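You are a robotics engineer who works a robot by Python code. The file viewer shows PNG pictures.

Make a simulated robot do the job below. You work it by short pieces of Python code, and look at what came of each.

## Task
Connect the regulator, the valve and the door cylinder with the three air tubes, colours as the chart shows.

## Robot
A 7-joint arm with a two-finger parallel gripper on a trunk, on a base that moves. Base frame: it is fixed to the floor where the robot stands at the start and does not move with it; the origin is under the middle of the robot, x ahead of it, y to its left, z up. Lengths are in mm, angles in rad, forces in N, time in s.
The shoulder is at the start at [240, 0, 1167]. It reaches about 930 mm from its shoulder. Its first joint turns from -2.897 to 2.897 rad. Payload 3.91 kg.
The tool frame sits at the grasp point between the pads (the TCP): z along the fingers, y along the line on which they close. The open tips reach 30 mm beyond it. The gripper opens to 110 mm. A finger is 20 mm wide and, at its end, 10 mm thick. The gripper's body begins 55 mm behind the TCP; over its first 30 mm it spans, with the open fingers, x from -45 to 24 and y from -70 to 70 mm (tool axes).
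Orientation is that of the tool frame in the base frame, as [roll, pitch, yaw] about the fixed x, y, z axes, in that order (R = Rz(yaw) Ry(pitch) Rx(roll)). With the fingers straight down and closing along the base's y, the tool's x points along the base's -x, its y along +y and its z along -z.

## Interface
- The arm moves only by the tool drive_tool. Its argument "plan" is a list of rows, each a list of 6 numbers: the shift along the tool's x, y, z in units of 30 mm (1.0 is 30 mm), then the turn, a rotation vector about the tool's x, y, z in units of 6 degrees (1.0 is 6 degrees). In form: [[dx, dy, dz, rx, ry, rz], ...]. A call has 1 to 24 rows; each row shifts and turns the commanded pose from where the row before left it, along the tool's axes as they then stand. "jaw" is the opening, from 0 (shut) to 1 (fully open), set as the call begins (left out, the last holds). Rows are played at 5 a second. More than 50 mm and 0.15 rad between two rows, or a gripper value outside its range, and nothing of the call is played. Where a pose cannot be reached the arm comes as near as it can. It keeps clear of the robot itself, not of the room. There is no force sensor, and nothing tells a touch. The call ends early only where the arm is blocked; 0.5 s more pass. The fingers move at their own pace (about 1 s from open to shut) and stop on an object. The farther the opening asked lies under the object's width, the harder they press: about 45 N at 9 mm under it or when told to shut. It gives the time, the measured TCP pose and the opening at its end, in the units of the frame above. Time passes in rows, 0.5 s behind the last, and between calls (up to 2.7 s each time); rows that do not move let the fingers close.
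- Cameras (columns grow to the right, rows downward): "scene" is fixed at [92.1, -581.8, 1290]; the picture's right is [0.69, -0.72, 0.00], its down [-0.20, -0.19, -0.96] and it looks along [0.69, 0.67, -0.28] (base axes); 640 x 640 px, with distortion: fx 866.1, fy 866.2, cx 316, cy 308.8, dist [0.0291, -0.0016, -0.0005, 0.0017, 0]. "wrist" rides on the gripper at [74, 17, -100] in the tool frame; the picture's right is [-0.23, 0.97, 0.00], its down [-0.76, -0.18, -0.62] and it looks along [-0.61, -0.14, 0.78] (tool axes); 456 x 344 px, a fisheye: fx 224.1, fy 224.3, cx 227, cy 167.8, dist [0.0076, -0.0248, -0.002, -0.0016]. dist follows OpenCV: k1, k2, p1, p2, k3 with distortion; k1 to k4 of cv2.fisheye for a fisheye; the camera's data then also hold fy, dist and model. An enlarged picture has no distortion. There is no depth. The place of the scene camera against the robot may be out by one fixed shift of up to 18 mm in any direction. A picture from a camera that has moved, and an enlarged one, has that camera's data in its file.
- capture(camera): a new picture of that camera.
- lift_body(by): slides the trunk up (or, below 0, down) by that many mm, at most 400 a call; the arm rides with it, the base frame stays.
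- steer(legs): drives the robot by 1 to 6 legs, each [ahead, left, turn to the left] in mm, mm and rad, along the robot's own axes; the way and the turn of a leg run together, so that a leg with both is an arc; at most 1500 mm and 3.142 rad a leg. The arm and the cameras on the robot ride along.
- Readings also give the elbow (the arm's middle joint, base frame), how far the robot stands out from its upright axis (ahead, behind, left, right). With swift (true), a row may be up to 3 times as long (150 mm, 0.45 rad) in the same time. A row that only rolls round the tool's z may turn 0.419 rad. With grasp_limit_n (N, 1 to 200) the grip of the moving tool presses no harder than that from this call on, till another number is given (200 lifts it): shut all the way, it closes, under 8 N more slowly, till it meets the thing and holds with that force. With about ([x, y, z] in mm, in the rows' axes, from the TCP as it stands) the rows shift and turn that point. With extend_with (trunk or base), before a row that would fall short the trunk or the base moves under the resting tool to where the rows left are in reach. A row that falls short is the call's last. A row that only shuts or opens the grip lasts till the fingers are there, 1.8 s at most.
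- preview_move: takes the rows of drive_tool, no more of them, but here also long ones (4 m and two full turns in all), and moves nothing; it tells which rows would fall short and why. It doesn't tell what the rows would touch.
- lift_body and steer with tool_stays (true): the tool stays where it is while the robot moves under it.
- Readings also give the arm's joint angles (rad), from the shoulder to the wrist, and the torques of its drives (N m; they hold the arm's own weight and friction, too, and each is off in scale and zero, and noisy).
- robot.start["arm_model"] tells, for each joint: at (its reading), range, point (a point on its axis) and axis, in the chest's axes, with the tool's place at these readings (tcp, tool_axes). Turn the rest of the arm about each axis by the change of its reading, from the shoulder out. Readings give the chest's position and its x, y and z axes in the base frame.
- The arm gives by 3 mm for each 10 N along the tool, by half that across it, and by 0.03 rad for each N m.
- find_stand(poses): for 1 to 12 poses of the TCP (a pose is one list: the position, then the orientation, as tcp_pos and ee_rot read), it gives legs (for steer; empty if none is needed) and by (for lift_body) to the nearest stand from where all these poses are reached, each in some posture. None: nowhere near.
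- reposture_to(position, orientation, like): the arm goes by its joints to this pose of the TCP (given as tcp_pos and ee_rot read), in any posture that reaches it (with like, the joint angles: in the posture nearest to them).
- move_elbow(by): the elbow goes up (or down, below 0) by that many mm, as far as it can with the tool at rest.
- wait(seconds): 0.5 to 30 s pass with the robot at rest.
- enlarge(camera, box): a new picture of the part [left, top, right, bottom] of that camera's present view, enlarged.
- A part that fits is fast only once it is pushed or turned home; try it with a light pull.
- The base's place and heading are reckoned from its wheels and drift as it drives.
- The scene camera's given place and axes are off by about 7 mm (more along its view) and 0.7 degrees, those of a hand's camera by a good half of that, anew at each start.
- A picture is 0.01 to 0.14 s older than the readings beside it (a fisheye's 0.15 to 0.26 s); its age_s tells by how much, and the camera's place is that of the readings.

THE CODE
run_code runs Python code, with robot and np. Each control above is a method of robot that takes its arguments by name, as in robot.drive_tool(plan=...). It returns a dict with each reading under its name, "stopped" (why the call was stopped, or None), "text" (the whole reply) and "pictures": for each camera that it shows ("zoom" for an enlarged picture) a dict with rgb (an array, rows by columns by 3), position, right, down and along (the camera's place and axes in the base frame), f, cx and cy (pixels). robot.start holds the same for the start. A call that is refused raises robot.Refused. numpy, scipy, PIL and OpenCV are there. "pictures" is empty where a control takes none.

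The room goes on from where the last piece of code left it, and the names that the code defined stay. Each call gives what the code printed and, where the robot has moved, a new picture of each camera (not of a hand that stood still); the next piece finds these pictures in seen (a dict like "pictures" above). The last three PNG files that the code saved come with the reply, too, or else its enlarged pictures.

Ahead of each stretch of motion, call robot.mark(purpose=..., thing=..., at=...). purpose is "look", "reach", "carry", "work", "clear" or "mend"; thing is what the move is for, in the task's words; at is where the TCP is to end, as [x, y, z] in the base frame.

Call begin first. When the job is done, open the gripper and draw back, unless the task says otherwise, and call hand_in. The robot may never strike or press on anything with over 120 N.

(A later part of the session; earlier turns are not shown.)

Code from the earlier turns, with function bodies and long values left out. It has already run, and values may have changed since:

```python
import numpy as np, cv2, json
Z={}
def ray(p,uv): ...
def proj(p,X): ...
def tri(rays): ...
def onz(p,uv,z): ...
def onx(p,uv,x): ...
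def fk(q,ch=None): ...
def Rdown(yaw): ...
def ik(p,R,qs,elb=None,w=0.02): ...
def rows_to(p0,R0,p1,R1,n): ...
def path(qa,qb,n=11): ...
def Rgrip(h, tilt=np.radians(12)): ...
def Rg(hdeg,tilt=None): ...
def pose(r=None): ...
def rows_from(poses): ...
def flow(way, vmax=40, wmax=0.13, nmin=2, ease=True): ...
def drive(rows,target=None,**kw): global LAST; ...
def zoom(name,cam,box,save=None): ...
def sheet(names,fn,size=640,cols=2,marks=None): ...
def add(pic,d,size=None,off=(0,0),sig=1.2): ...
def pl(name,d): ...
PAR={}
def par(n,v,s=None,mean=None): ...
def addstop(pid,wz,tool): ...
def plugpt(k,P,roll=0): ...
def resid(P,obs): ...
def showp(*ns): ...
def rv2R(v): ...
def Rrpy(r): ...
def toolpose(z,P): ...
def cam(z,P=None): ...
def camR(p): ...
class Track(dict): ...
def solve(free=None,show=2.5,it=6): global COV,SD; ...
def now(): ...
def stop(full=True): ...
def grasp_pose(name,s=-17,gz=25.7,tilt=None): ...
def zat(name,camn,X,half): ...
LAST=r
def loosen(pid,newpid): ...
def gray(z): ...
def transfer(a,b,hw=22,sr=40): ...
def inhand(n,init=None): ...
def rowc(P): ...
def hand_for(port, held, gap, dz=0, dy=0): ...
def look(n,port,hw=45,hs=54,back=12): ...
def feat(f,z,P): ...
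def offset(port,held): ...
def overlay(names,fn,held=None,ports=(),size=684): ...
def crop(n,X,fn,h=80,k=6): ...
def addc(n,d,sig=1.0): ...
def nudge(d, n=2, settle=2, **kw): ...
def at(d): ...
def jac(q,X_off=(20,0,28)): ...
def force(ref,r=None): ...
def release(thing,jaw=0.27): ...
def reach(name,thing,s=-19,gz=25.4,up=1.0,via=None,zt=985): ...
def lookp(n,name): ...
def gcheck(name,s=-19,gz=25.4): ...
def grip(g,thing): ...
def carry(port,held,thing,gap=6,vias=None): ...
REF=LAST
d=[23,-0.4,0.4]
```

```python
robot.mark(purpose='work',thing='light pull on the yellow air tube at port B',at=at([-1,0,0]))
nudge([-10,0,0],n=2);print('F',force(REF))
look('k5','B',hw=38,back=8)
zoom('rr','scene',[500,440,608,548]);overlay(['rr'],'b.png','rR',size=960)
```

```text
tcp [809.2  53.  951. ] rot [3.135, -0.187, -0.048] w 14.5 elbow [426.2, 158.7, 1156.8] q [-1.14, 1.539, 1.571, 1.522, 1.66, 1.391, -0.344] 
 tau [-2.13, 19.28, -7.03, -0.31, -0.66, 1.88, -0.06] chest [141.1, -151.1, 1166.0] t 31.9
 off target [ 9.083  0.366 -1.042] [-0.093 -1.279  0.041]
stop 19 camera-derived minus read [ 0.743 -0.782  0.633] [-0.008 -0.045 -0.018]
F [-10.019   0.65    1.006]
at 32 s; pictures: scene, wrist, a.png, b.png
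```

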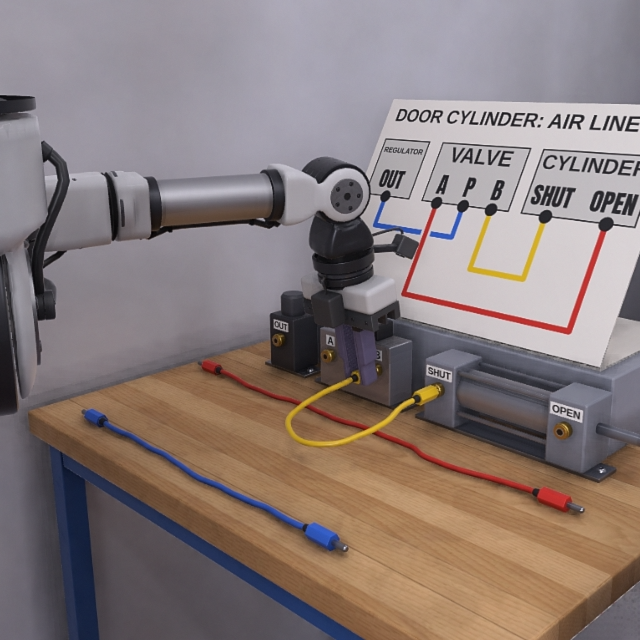

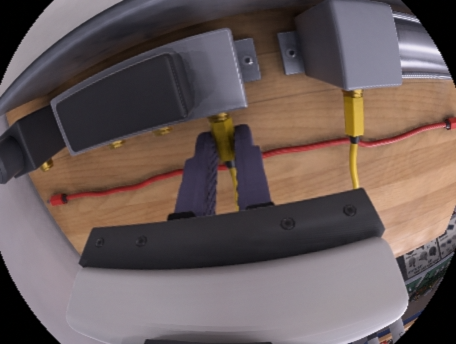

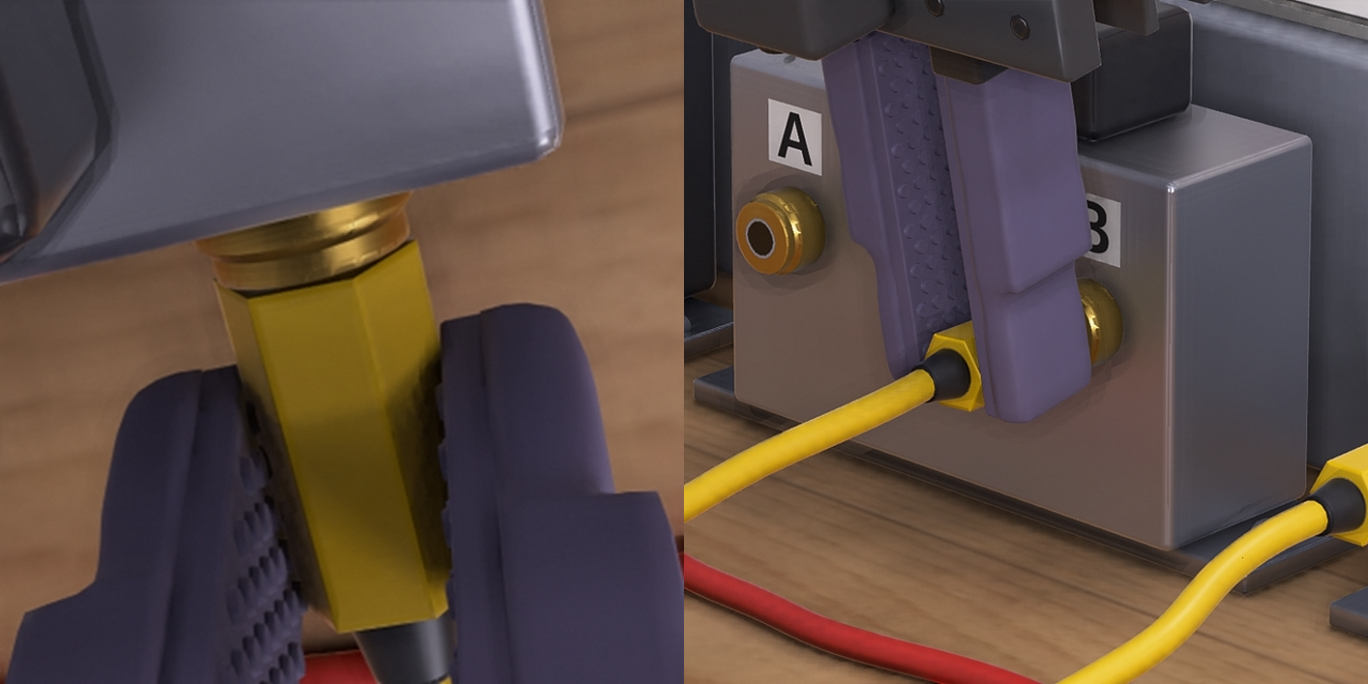

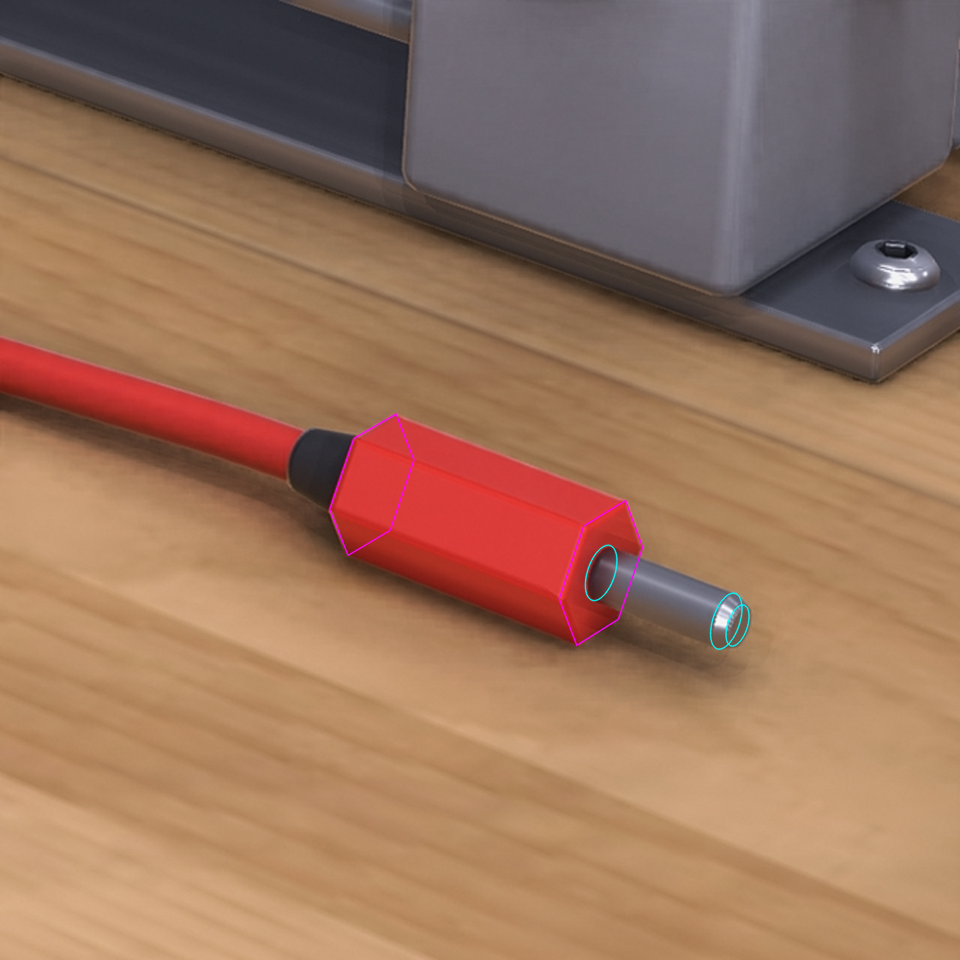

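```python
release('yellow air tube at port B')
reach('rR','red air tube, right plug',up=0.0)
lookp('m1','rR')
```

```text
tcp [804.6  54.  952.1] rot [3.136, -0.175, -0.049] w 29.3 elbow [422.2, 159.5, 1155.8] q [-1.141, 1.541, 1.573, 1.524, 1.653, 1.4, -0.342] 
 tau [1.24, 19.93, -8.71, -0.87, -0.06, -0.09, 0.03] chest [140.0, -151.9, 1165.5] t 32.8
stop 20 camera-derived minus read [ 0.462 -1.284 -1.686] [-0.058 -0.018  0.008]
18 every row is in reach
tcp [ 765.2 -221.6  911.3] rot [3.141, -0.172, -1.635] w 29.3 elbow [516.8, 76.1, 1124.1] q [-0.787, 1.459, 1.611, 1.686, 1.571, 1.415, 0.74] 
 tau [0.22, 17.47, -7.59, -0.84, 0.27, -0.01, 0.05] chest [139.9, -151.6, 1168.8] t 36.5
 off target [ 0.075 -0.011 -0.107] [0.147 0.024 0.057]
stop 21 camera-derived minus read [ 0.397 -0.385  0.246] [ 0.075  0.072 -0.053]
at 37 s; pictures: scene, wrist, a.png
```

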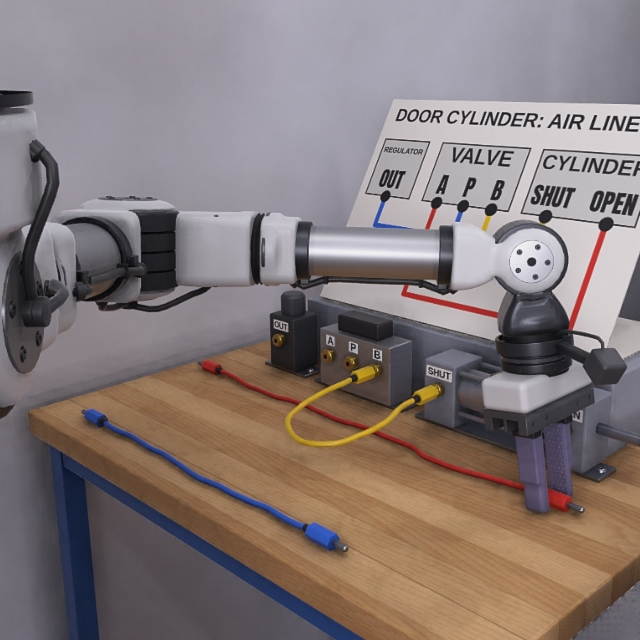

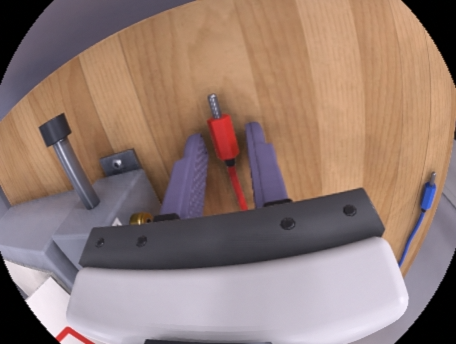

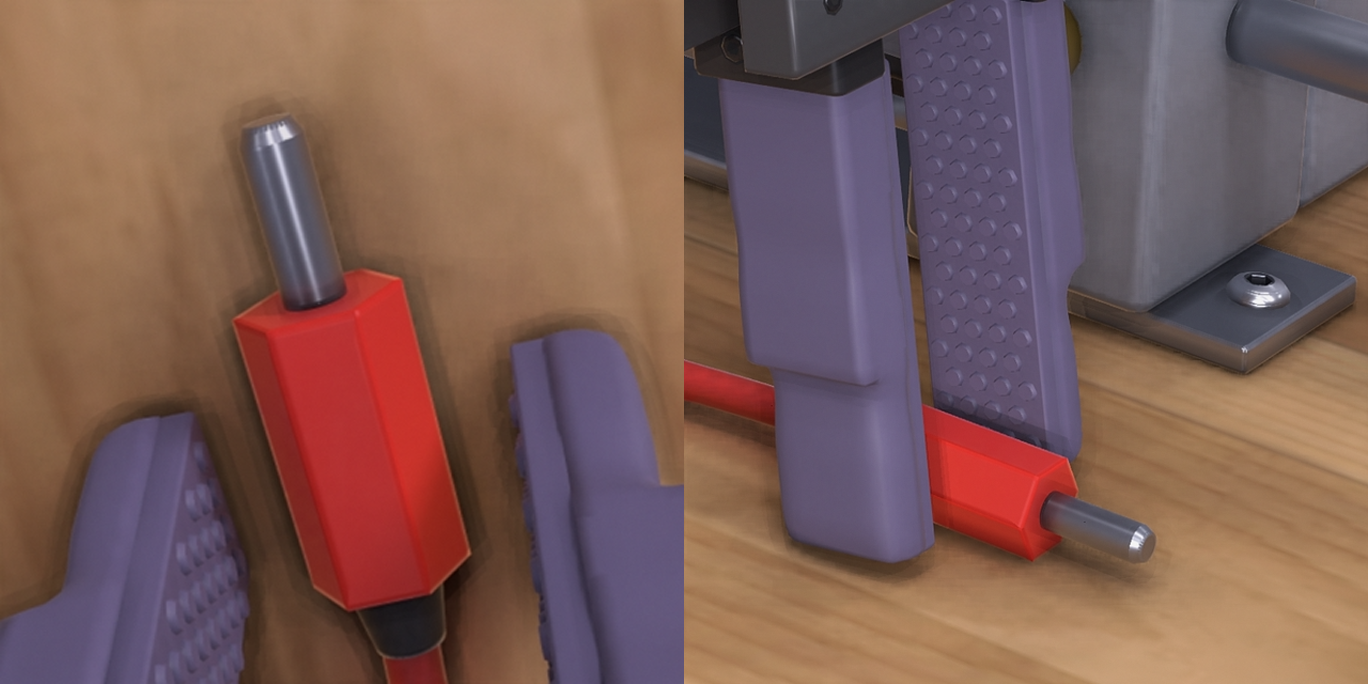

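```python
add('m1a',pl('rR',dict(f0=(232,321),f1=(268,336),f2=(357,313),f3=(404,279),f4=(362,268),b0=(311,588),b1=(347,610),b2=(432,593),b3=(472,554),tip=(268,120))),684,sig=1.5)
solve();g=gcheck('rR')
t,R=now();d=g[0]-t
if abs(d[2])<1.2 and np.linalg.norm(d)<2.5: g=(t,R)
grip(g,'red air tube, right plug')
lookp('m2','rR');zat('m2c','scene',now()[0]+[0,-20,60],54);sheet(['m2c'],'b.png',size=960,cols=1)
```

```text
rms 0.67 last step 0.0006
  big g2i rR:b3 [-4.597 -1.288]
plug base in tool [19.044 -0.671 28.173] tip corner over bench 0.2424027305293066 shift [ 0.226 -0.171  0.407] turn [-0.203 -0.087  0.96 ]
tcp [ 766.5 -220.8  909.8] rot [3.141, -0.174, -1.635] w 14.2 elbow [519.6, 75.8, 1125.8] q [-0.787, 1.457, 1.609, 1.682, 1.569, 1.415, 0.745] 
 tau [0.16, 16.55, -7.52, 0.08, -0.05, -0.06, 0.02] chest [139.9, -151.4, 1168.7] t 37.3
stop 22 camera-derived minus read [-0.947 -0.322  2.036] [-0.01   0.121  0.086]
at 37 s; pictures: scene, wrist, a.png, b.png
```

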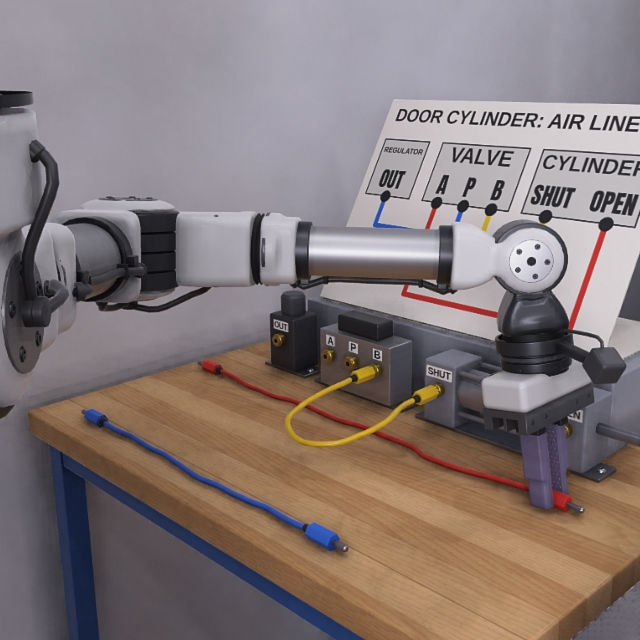

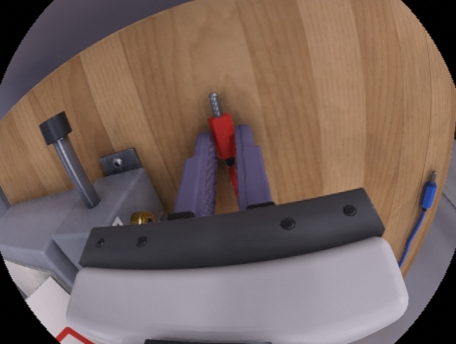

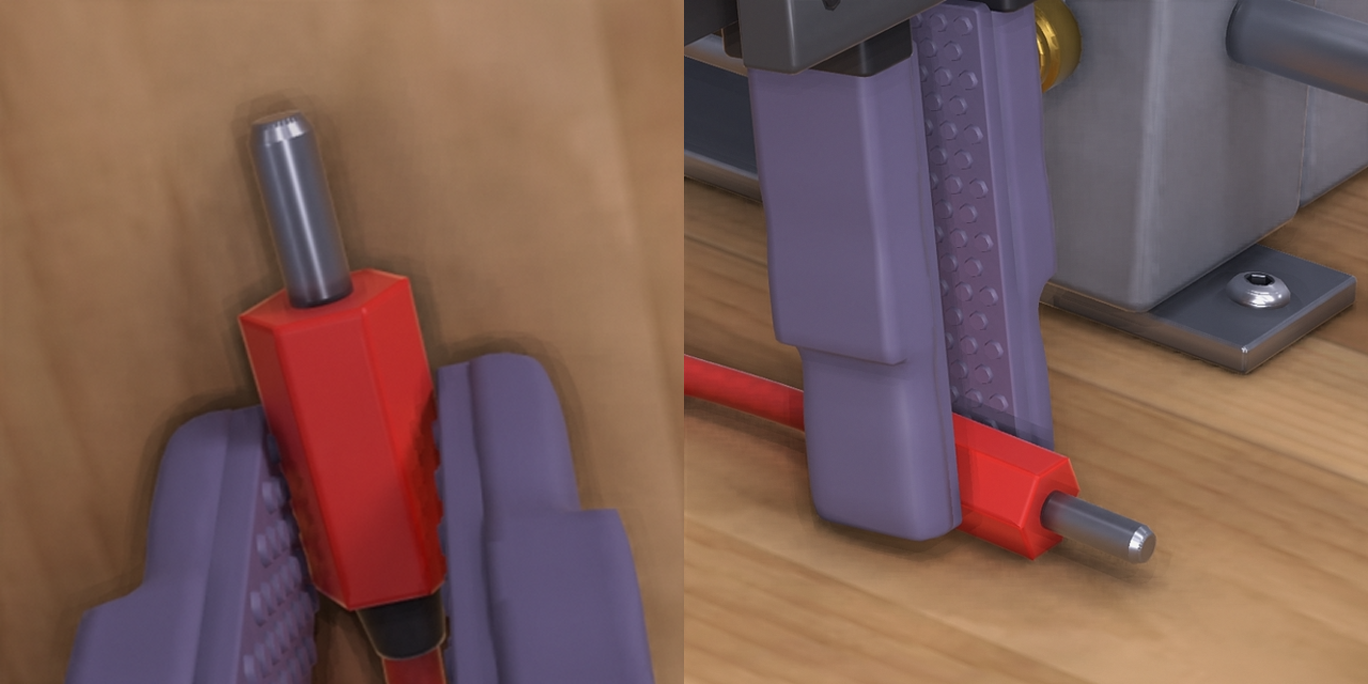

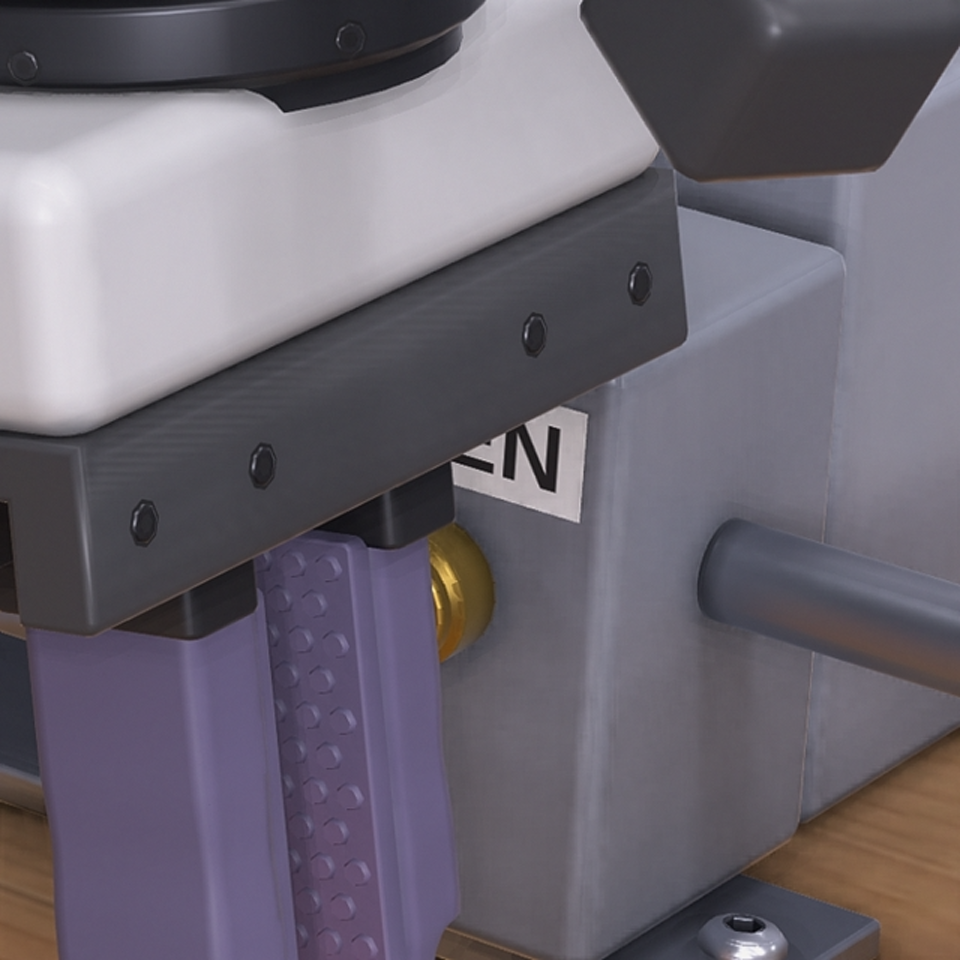

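```python
inhand('rH')
add('m2a',pl('rH',dict(f0=(239,316),f1=(274,334),f2=(364,311),f3=(409,279),f4=(369,268),b1=(351,611),b2=(432,594),tip=(277,118))),684,sig=1.5)
add('m2b',pl('rH',dict(f1=(1070,459),f2=(1038,477),f3=(1021,526),f4=(1033,559),f0=(1079,489),tip=(1147,546))),684,(684,0),sig=1.5)
add('m2c',{'T:s+a':(144,522),'T:s+b':(262,464),'T:s-b':(534,334),'T:s-a':(640,283)},960)
solve();showp('rH','st22')
t,R=now()
carry('OPEN','rH','red air tube to the OPEN port',gap=5)
look('n1','OPEN',hw=38,back=10);zat('n1c','scene',now()[0]+[-10,0,40],54);sheet(['n1c'],'b.png',size=960,cols=1)
```

```text
rms 0.67 last step 0.001
  big g2i rR:b3 [-4.541 -1.256]
rH [19.714 -0.035 28.476  0.007 -0.171 -0.007] +- [0.157 0.111 0.447 0.013 0.01  0.006]
st22 [-0.141  0.158  0.159 -0.002 -0.001 -0.001] +- [0.513 0.356 0.314 0.002 0.002 0.002]
17 every row is in reach
tcp [ 777.2 -199.2  951.8] rot [-3.133, -0.177, -0.052] w 14.2 elbow [514.5, 85.2, 1156.9] q [-0.808, 1.541, 1.587, 1.792, 1.751, 1.464, -0.948] 
 tau [0.59, 17.77, -9.02, -0.39, 0.24, -0.18, 0.04] chest [140.5, -152.3, 1169.2] t 40.8
 off target [ 0.075  1.454 -0.267] [ 0.468 -0.358 -0.113]
stop 23 camera-derived minus read [ 0.855 -1.016  0.865] [-0.192 -0.049 -0.053]
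at 41 s; pictures: scene, wrist, a.png, b.png
```

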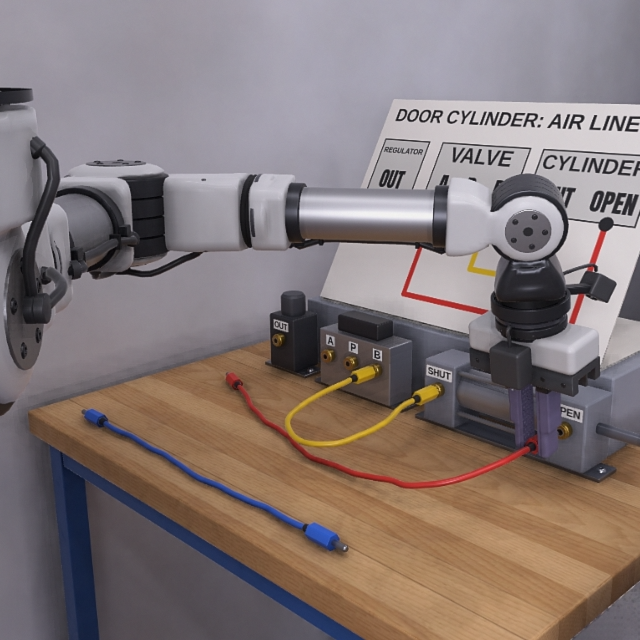

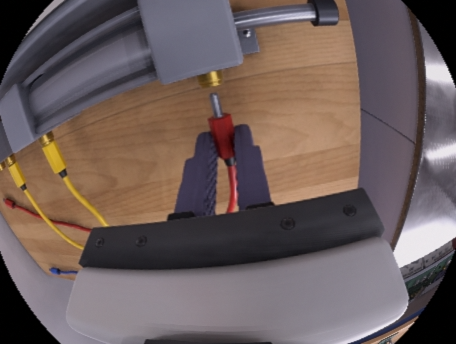

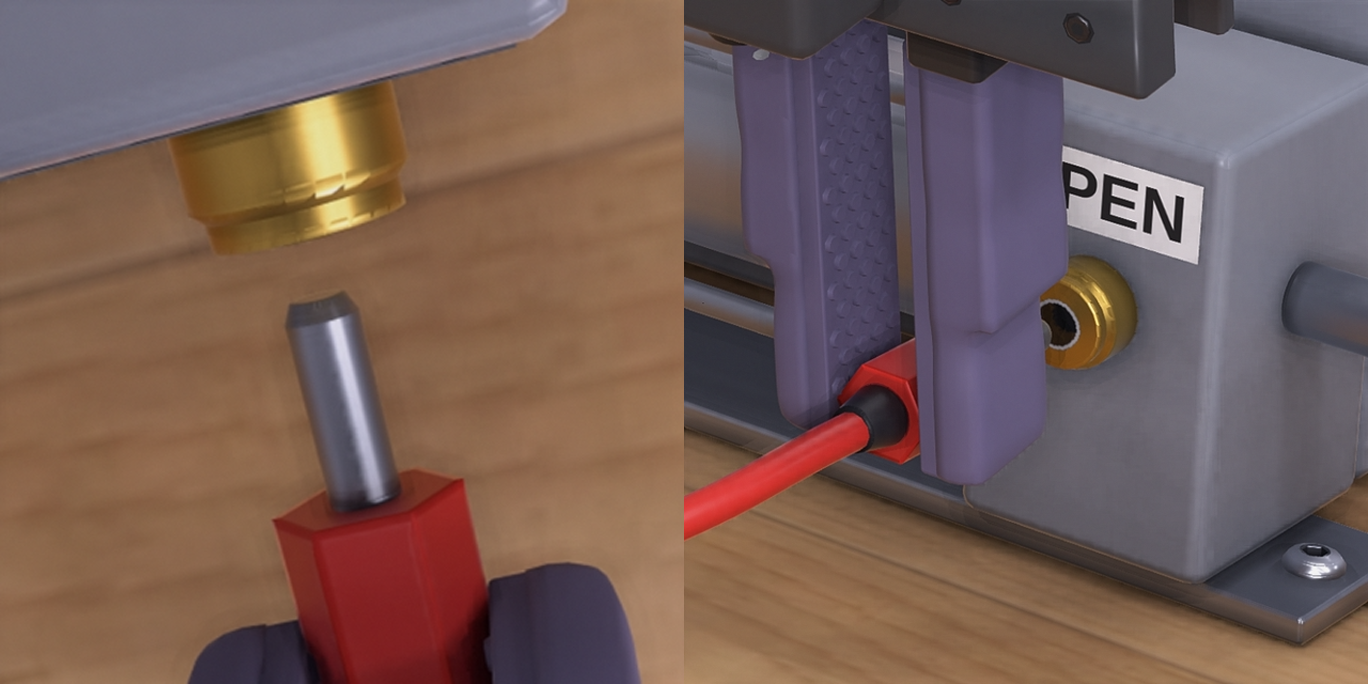

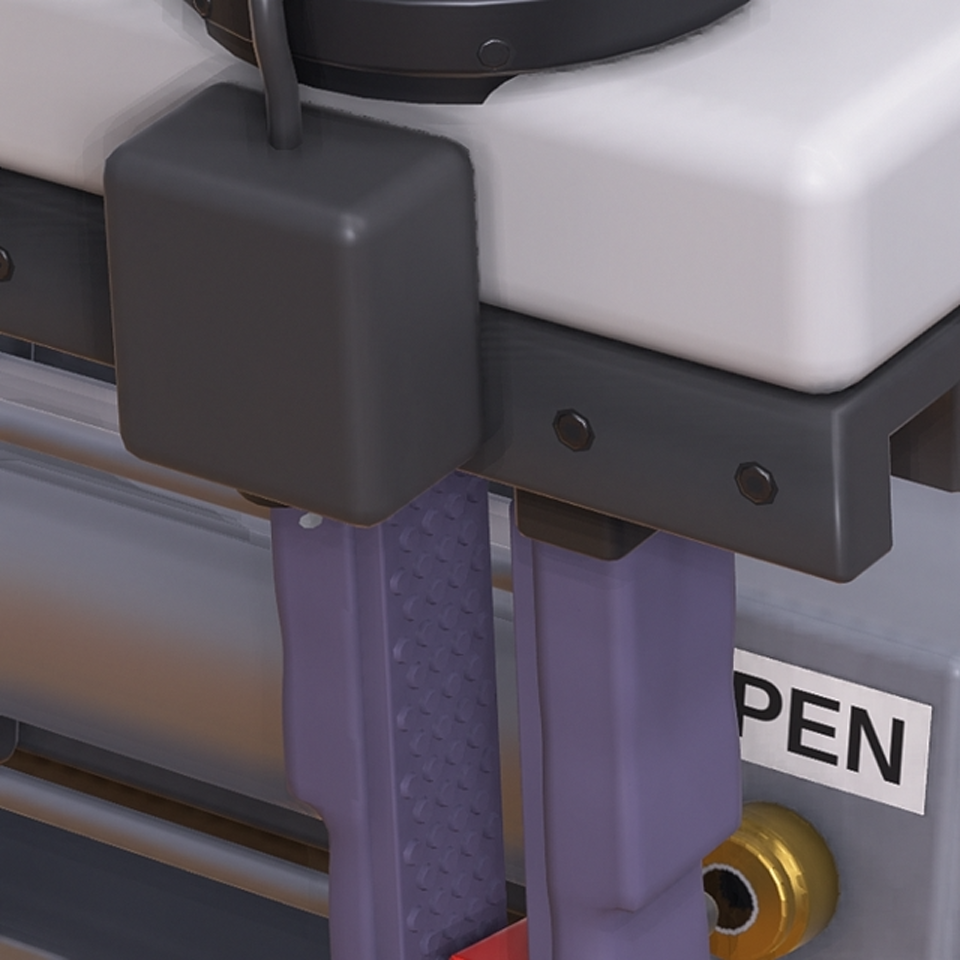

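```python
add('n1a',{'OPEN':(310,230),'rH:tip':(317,297),'rH:f0':(272,519),'rH:f1':(313,535),'rH:f2':(412,513),'rH:f3':(461,479),'rH:f4':(417,469)},684,sig=1.5)
add('n1c',{'T:r+b':(574,429),'T:r+a':(756,483)},960)
add('n1b',{'rH:b1':(866,367),'rH:b2':(905,380),'rH:b4':(899,464)},684,(684,0),sig=2.5)
solve();showp('rH','OPEN','st23')
o=offset('OPEN','rH')
crop('n1b',PAR['OPEN'],'b.png');overlay(['n1a','n1b'],'a.png','rH',['OPEN'])
```

```text
rms 0.67 last step 0.0002
  big g2i rR:b3 [-4.586 -1.256]
rH [19.708 -0.002 28.486  0.013 -0.173 -0.003] +- [0.135 0.091 0.435 0.009 0.007 0.004]
OPEN [ 822.568 -202.652  927.281] +- [0.377 0.31  0.489]
st23 [-0.158 -0.225 -0.005  0.001  0.001  0.001] +- [0.359 0.294 0.267 0.002 0.002 0.002]
tip - mouth (along,left,up) [-4.754  0.739  0.431]  axis yaw,pitch-up deg [-0.356  0.213]
at 41 s; pictures: b.png, a.png
```

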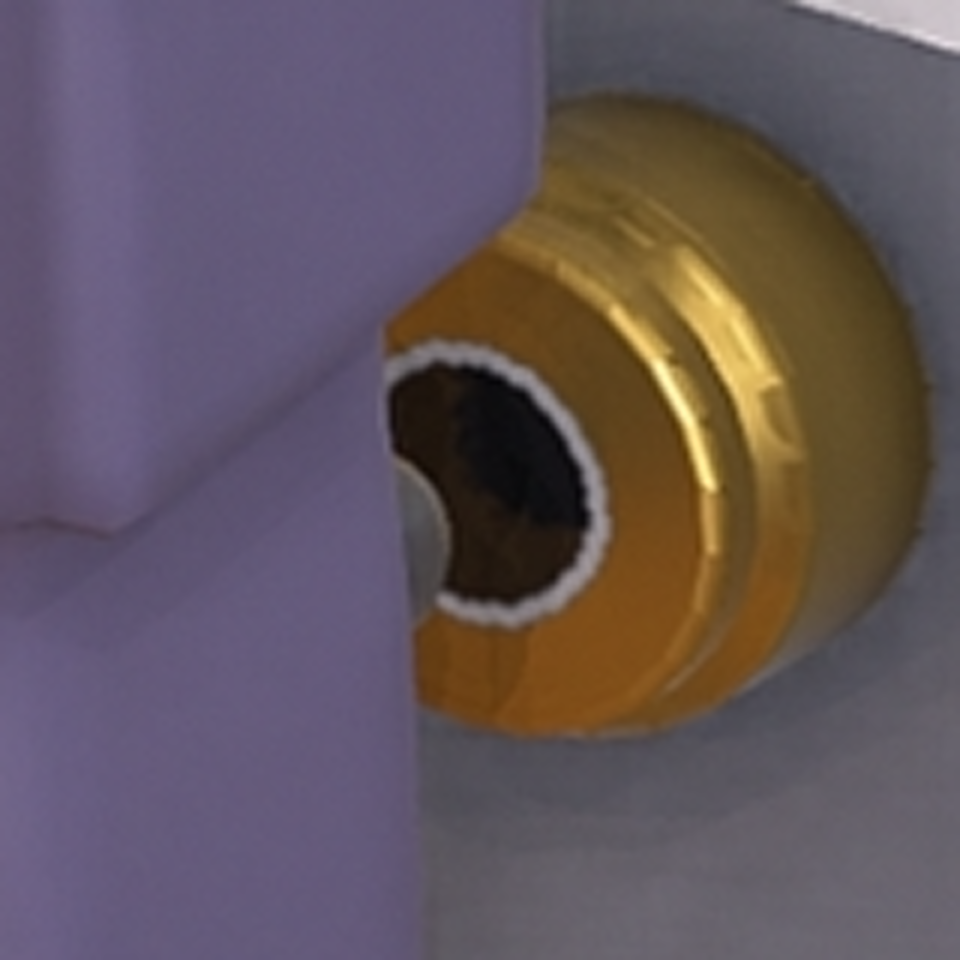

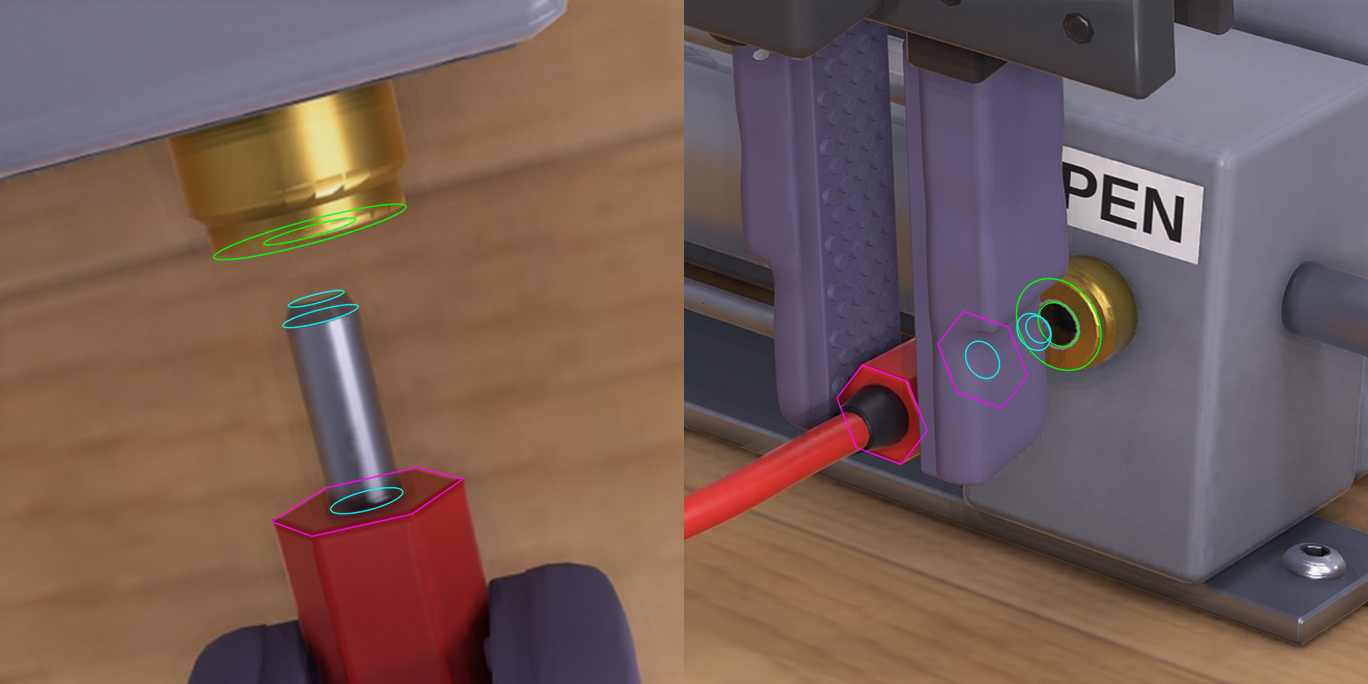

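```python
d=[4.2,-0.74,-0.43]
robot.mark(purpose='work',thing='push the red air tube into the OPEN port',at=at(d))
nudge(d,n=1)
look('n2','OPEN',hw=38,back=8);crop('n2b',PAR['OPEN'],'b.png')
```

```text
tcp [ 781.4 -201.8  952. ] rot [-3.133, -0.177, -0.054] w 14.2 elbow [517.2, 80.7, 1157.8] q [-0.798, 1.539, 1.587, 1.778, 1.751, 1.463, -0.941] 
 tau [0.86, 17.87, -9.27, -0.68, 0.11, -0.08, -0.05] chest [140.4, -152.2, 1169.2] t 41.5
 off target [-0.236 -0.955  0.203] [ 0.047 -0.013 -0.143]
stop 24 camera-derived minus read [-0.329 -0.164 -0.548] [-0.102  0.009 -0.021]
at 42 s; pictures: scene, wrist, a.png, b.png
```

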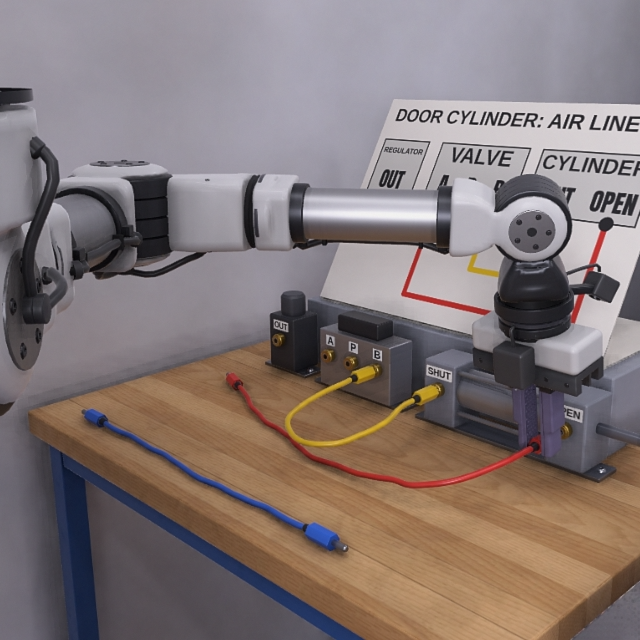

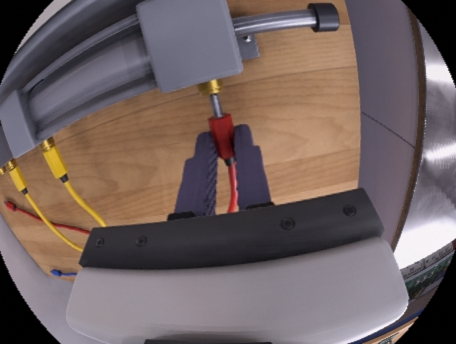

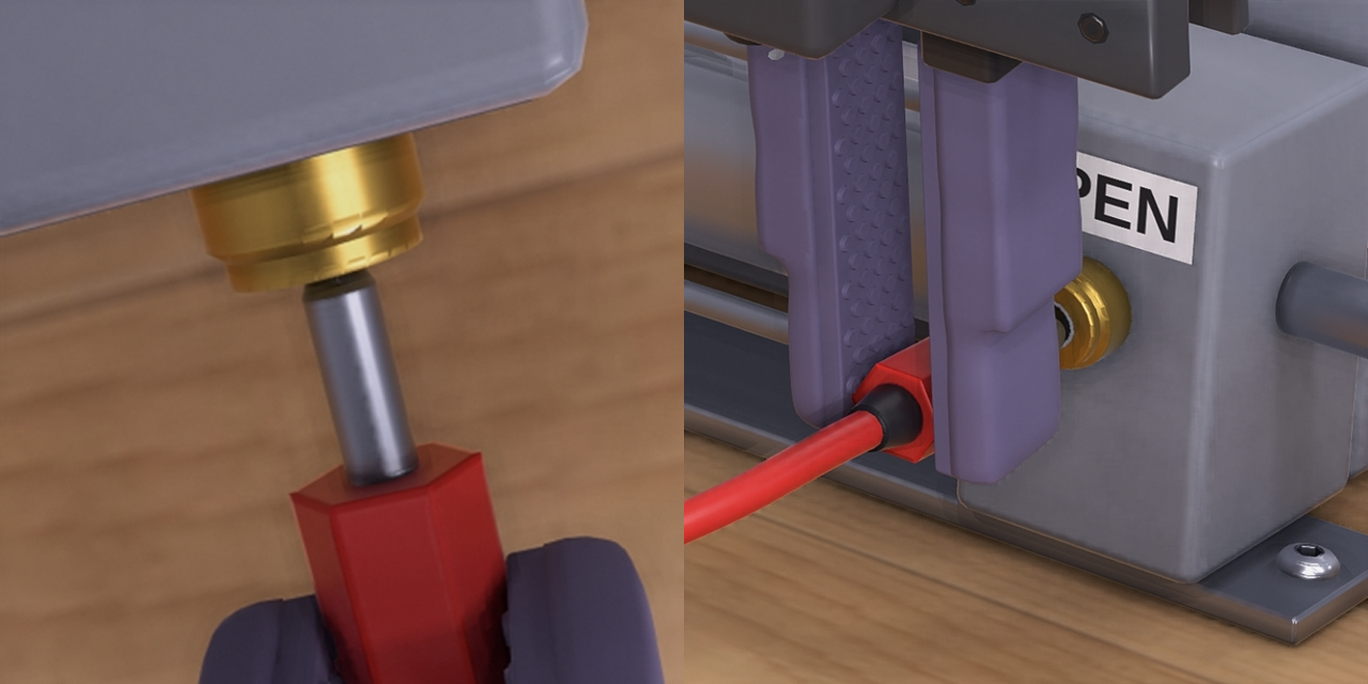

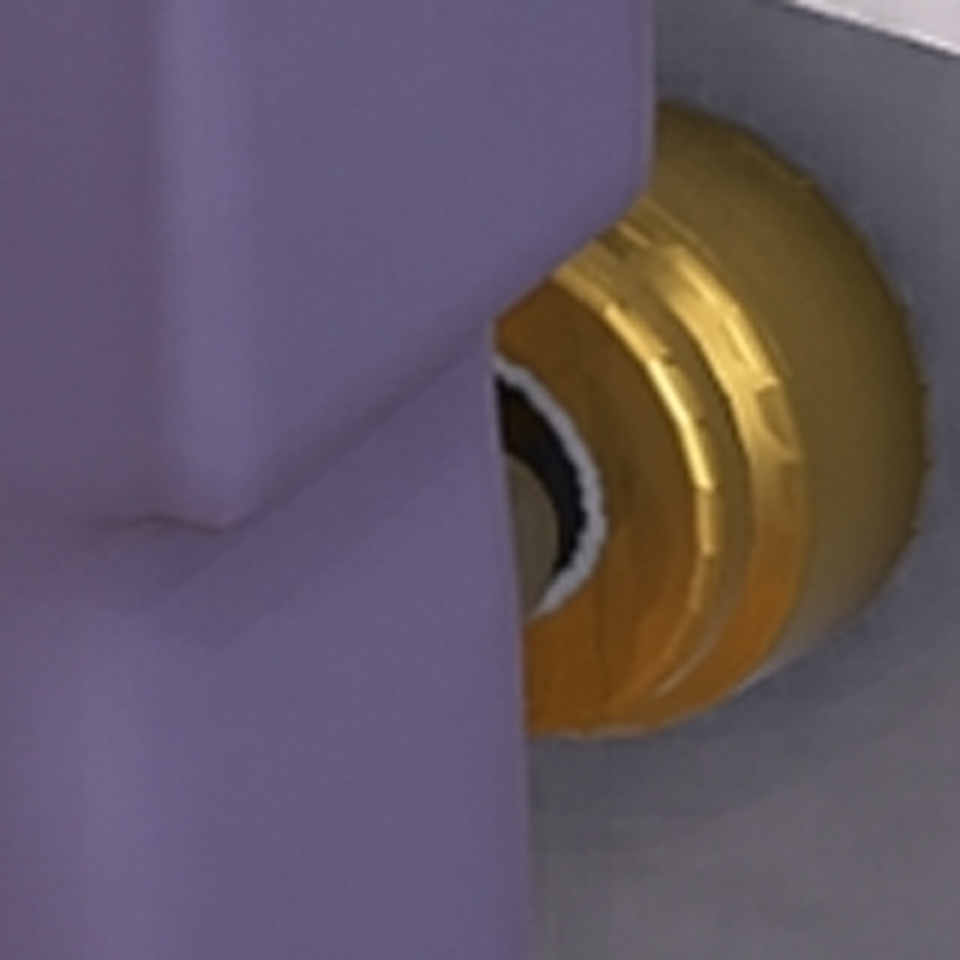

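```python
add('n2a',{'OPEN':(329,268),'rH:tip':(334,277),'rH:f0':(290,492),'rH:f1':(331,508),'rH:f2':(430,486),'rH:f3':(479,452),'rH:f4':(435,442)},684,sig=1.5)
add('n2b',{'T:r+a':(1093,27)},684,(684,0))
add('n2b',{'rH:b1':(882,365),'rH:b2':(921,379),'rH:b4':(915,462)},684,(684,0),sig=2.5)
solve();showp('rH','OPEN','st24')
o=offset('OPEN','rH')
def cropov(n,held,port,fn):
    x0,y0,k=Z[n]['crop'];z=dict(Z[n]);h=80
    z['rgb']=Z[n]['rgb'][y0:y0+2*h,x0:x0+2*h];z['cx']-=x0;z['cy']-=y0;Z['tmp']=z
    overlay(['tmp'],fn,held,[port],size=960)
cropov('n2b','rH','OPEN','b.png')
```

```text
rms 0.68 last step 0.0004
  big g2i rR:b3 [-4.589 -1.241]
rH [19.703  0.008 28.576  0.016 -0.175 -0.003] +- [0.127 0.085 0.43  0.008 0.006 0.004]
OPEN [ 822.406 -202.869  927.311] +- [0.329 0.279 0.481]
st24 [ 0.388  0.644 -0.25  -0.    -0.     0.   ] +- [0.319 0.272 0.264 0.002 0.002 0.002]
tip - mouth (along,left,up) [-0.399 -0.286 -0.452]  axis yaw,pitch-up deg [-0.461  0.128]
at 42 s; pictures: b.png
```

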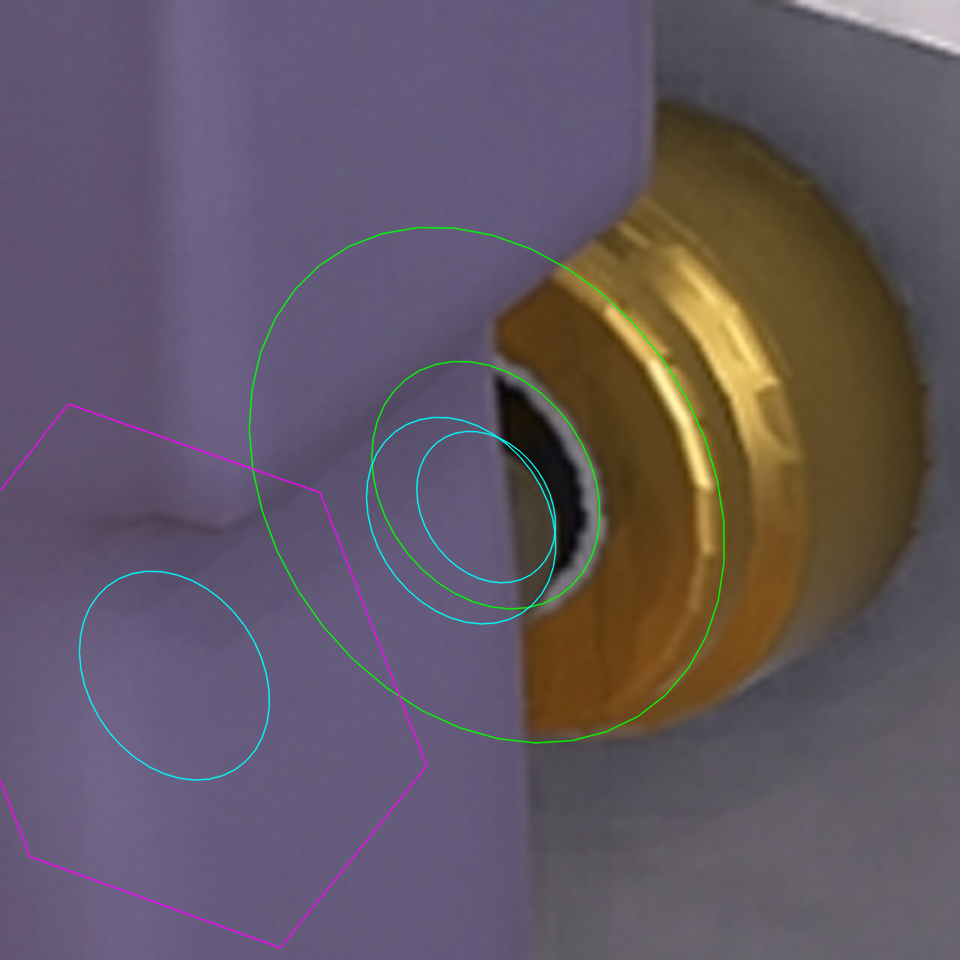

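```python
REF=LAST
robot.mark(purpose='work',thing='push the red air tube home in the OPEN port',at=at([16.5,0,0]))
nudge([22.5,0.3,0.6],n=7);print('F',force(REF))
look('n3','OPEN',hw=38,back=8)
```

```text
tcp [ 798.7 -201.3  954. ] rot [-3.132, -0.165, -0.045] w 14.2 elbow [528.5, 66.5, 1157.5] q [-0.757, 1.541, 1.585, 1.695, 1.733, 1.468, -0.904] 
 tau [2.72, 19.26, -11.44, -3.31, 2.31, -2.59, 0.11] chest [139.7, -150.6, 1169.5] t 43.5
 off target [-5.417  0.57   1.924] [0.157 0.699 0.525]
stop 25 camera-derived minus read [-0.455 -0.758 -1.964] [-0.148  0.123 -0.042]
F [14.693 -2.997 -1.561]
at 44 s; pictures: scene, wrist, a.png
```

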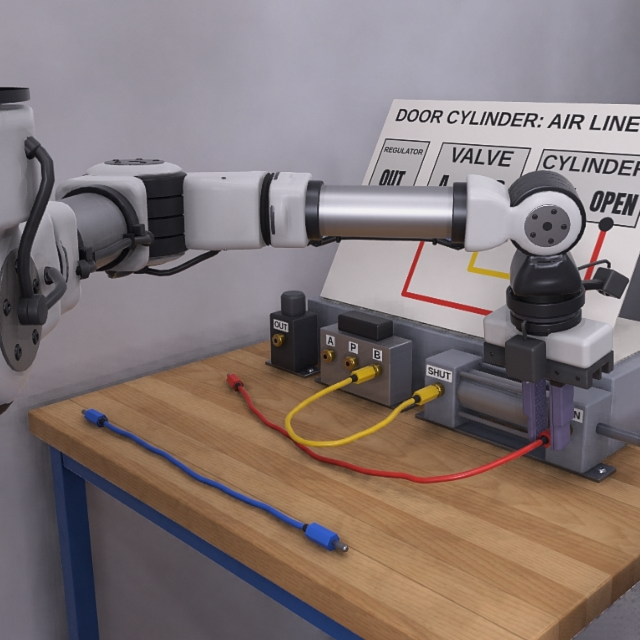

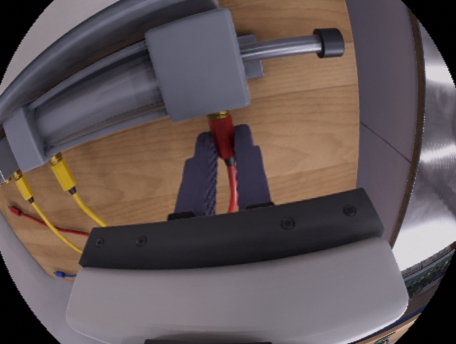

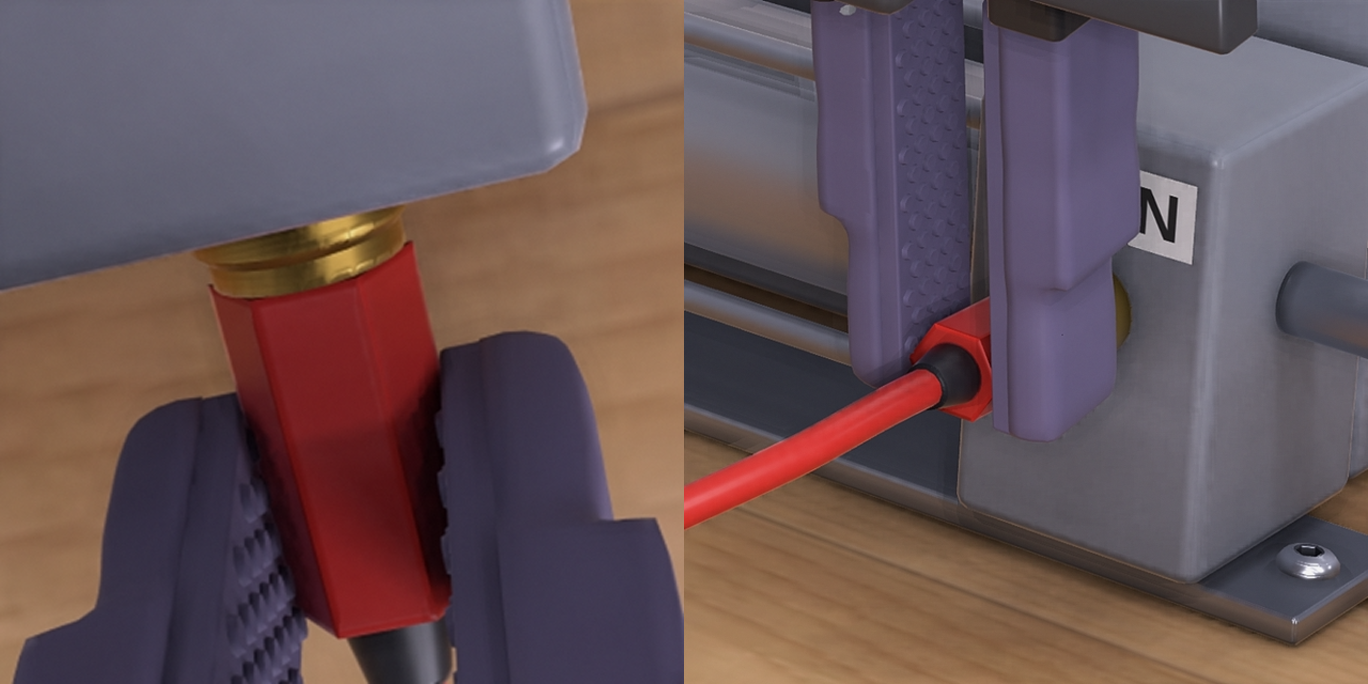

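```python
robot.mark(purpose='work',thing='light pull on the red air tube at OPEN',at=at([-1,0,0]))
nudge([-10,0,0],n=2);print('F',force(REF))
look('n4','OPEN',hw=38,back=8)
zoom('rl','scene',[190,330,298,438]);sheet(['rl'],'b.png',size=1280,cols=1)
```

```text
tcp [ 796.3 -200.3  952.5] rot [-3.136, -0.189, -0.046] w 14.2 elbow [522.0, 74.5, 1160.3] q [-0.777, 1.541, 1.587, 1.73, 1.756, 1.45, -0.923] 
 tau [0.49, 15.14, -6.38, 2.22, -1.86, 1.11, 0.05] chest [140.2, -151.3, 1169.3] t 44.6
 off target [ 7.819  0.965 -0.518] [-0.214 -1.425 -0.076]
stop 26 camera-derived minus read [ 0.666 -3.157 -1.671] [-0.087  0.094  0.006]
F [-9.627 -0.81  -2.648]
at 45 s; pictures: scene, wrist, a.png, b.png
```

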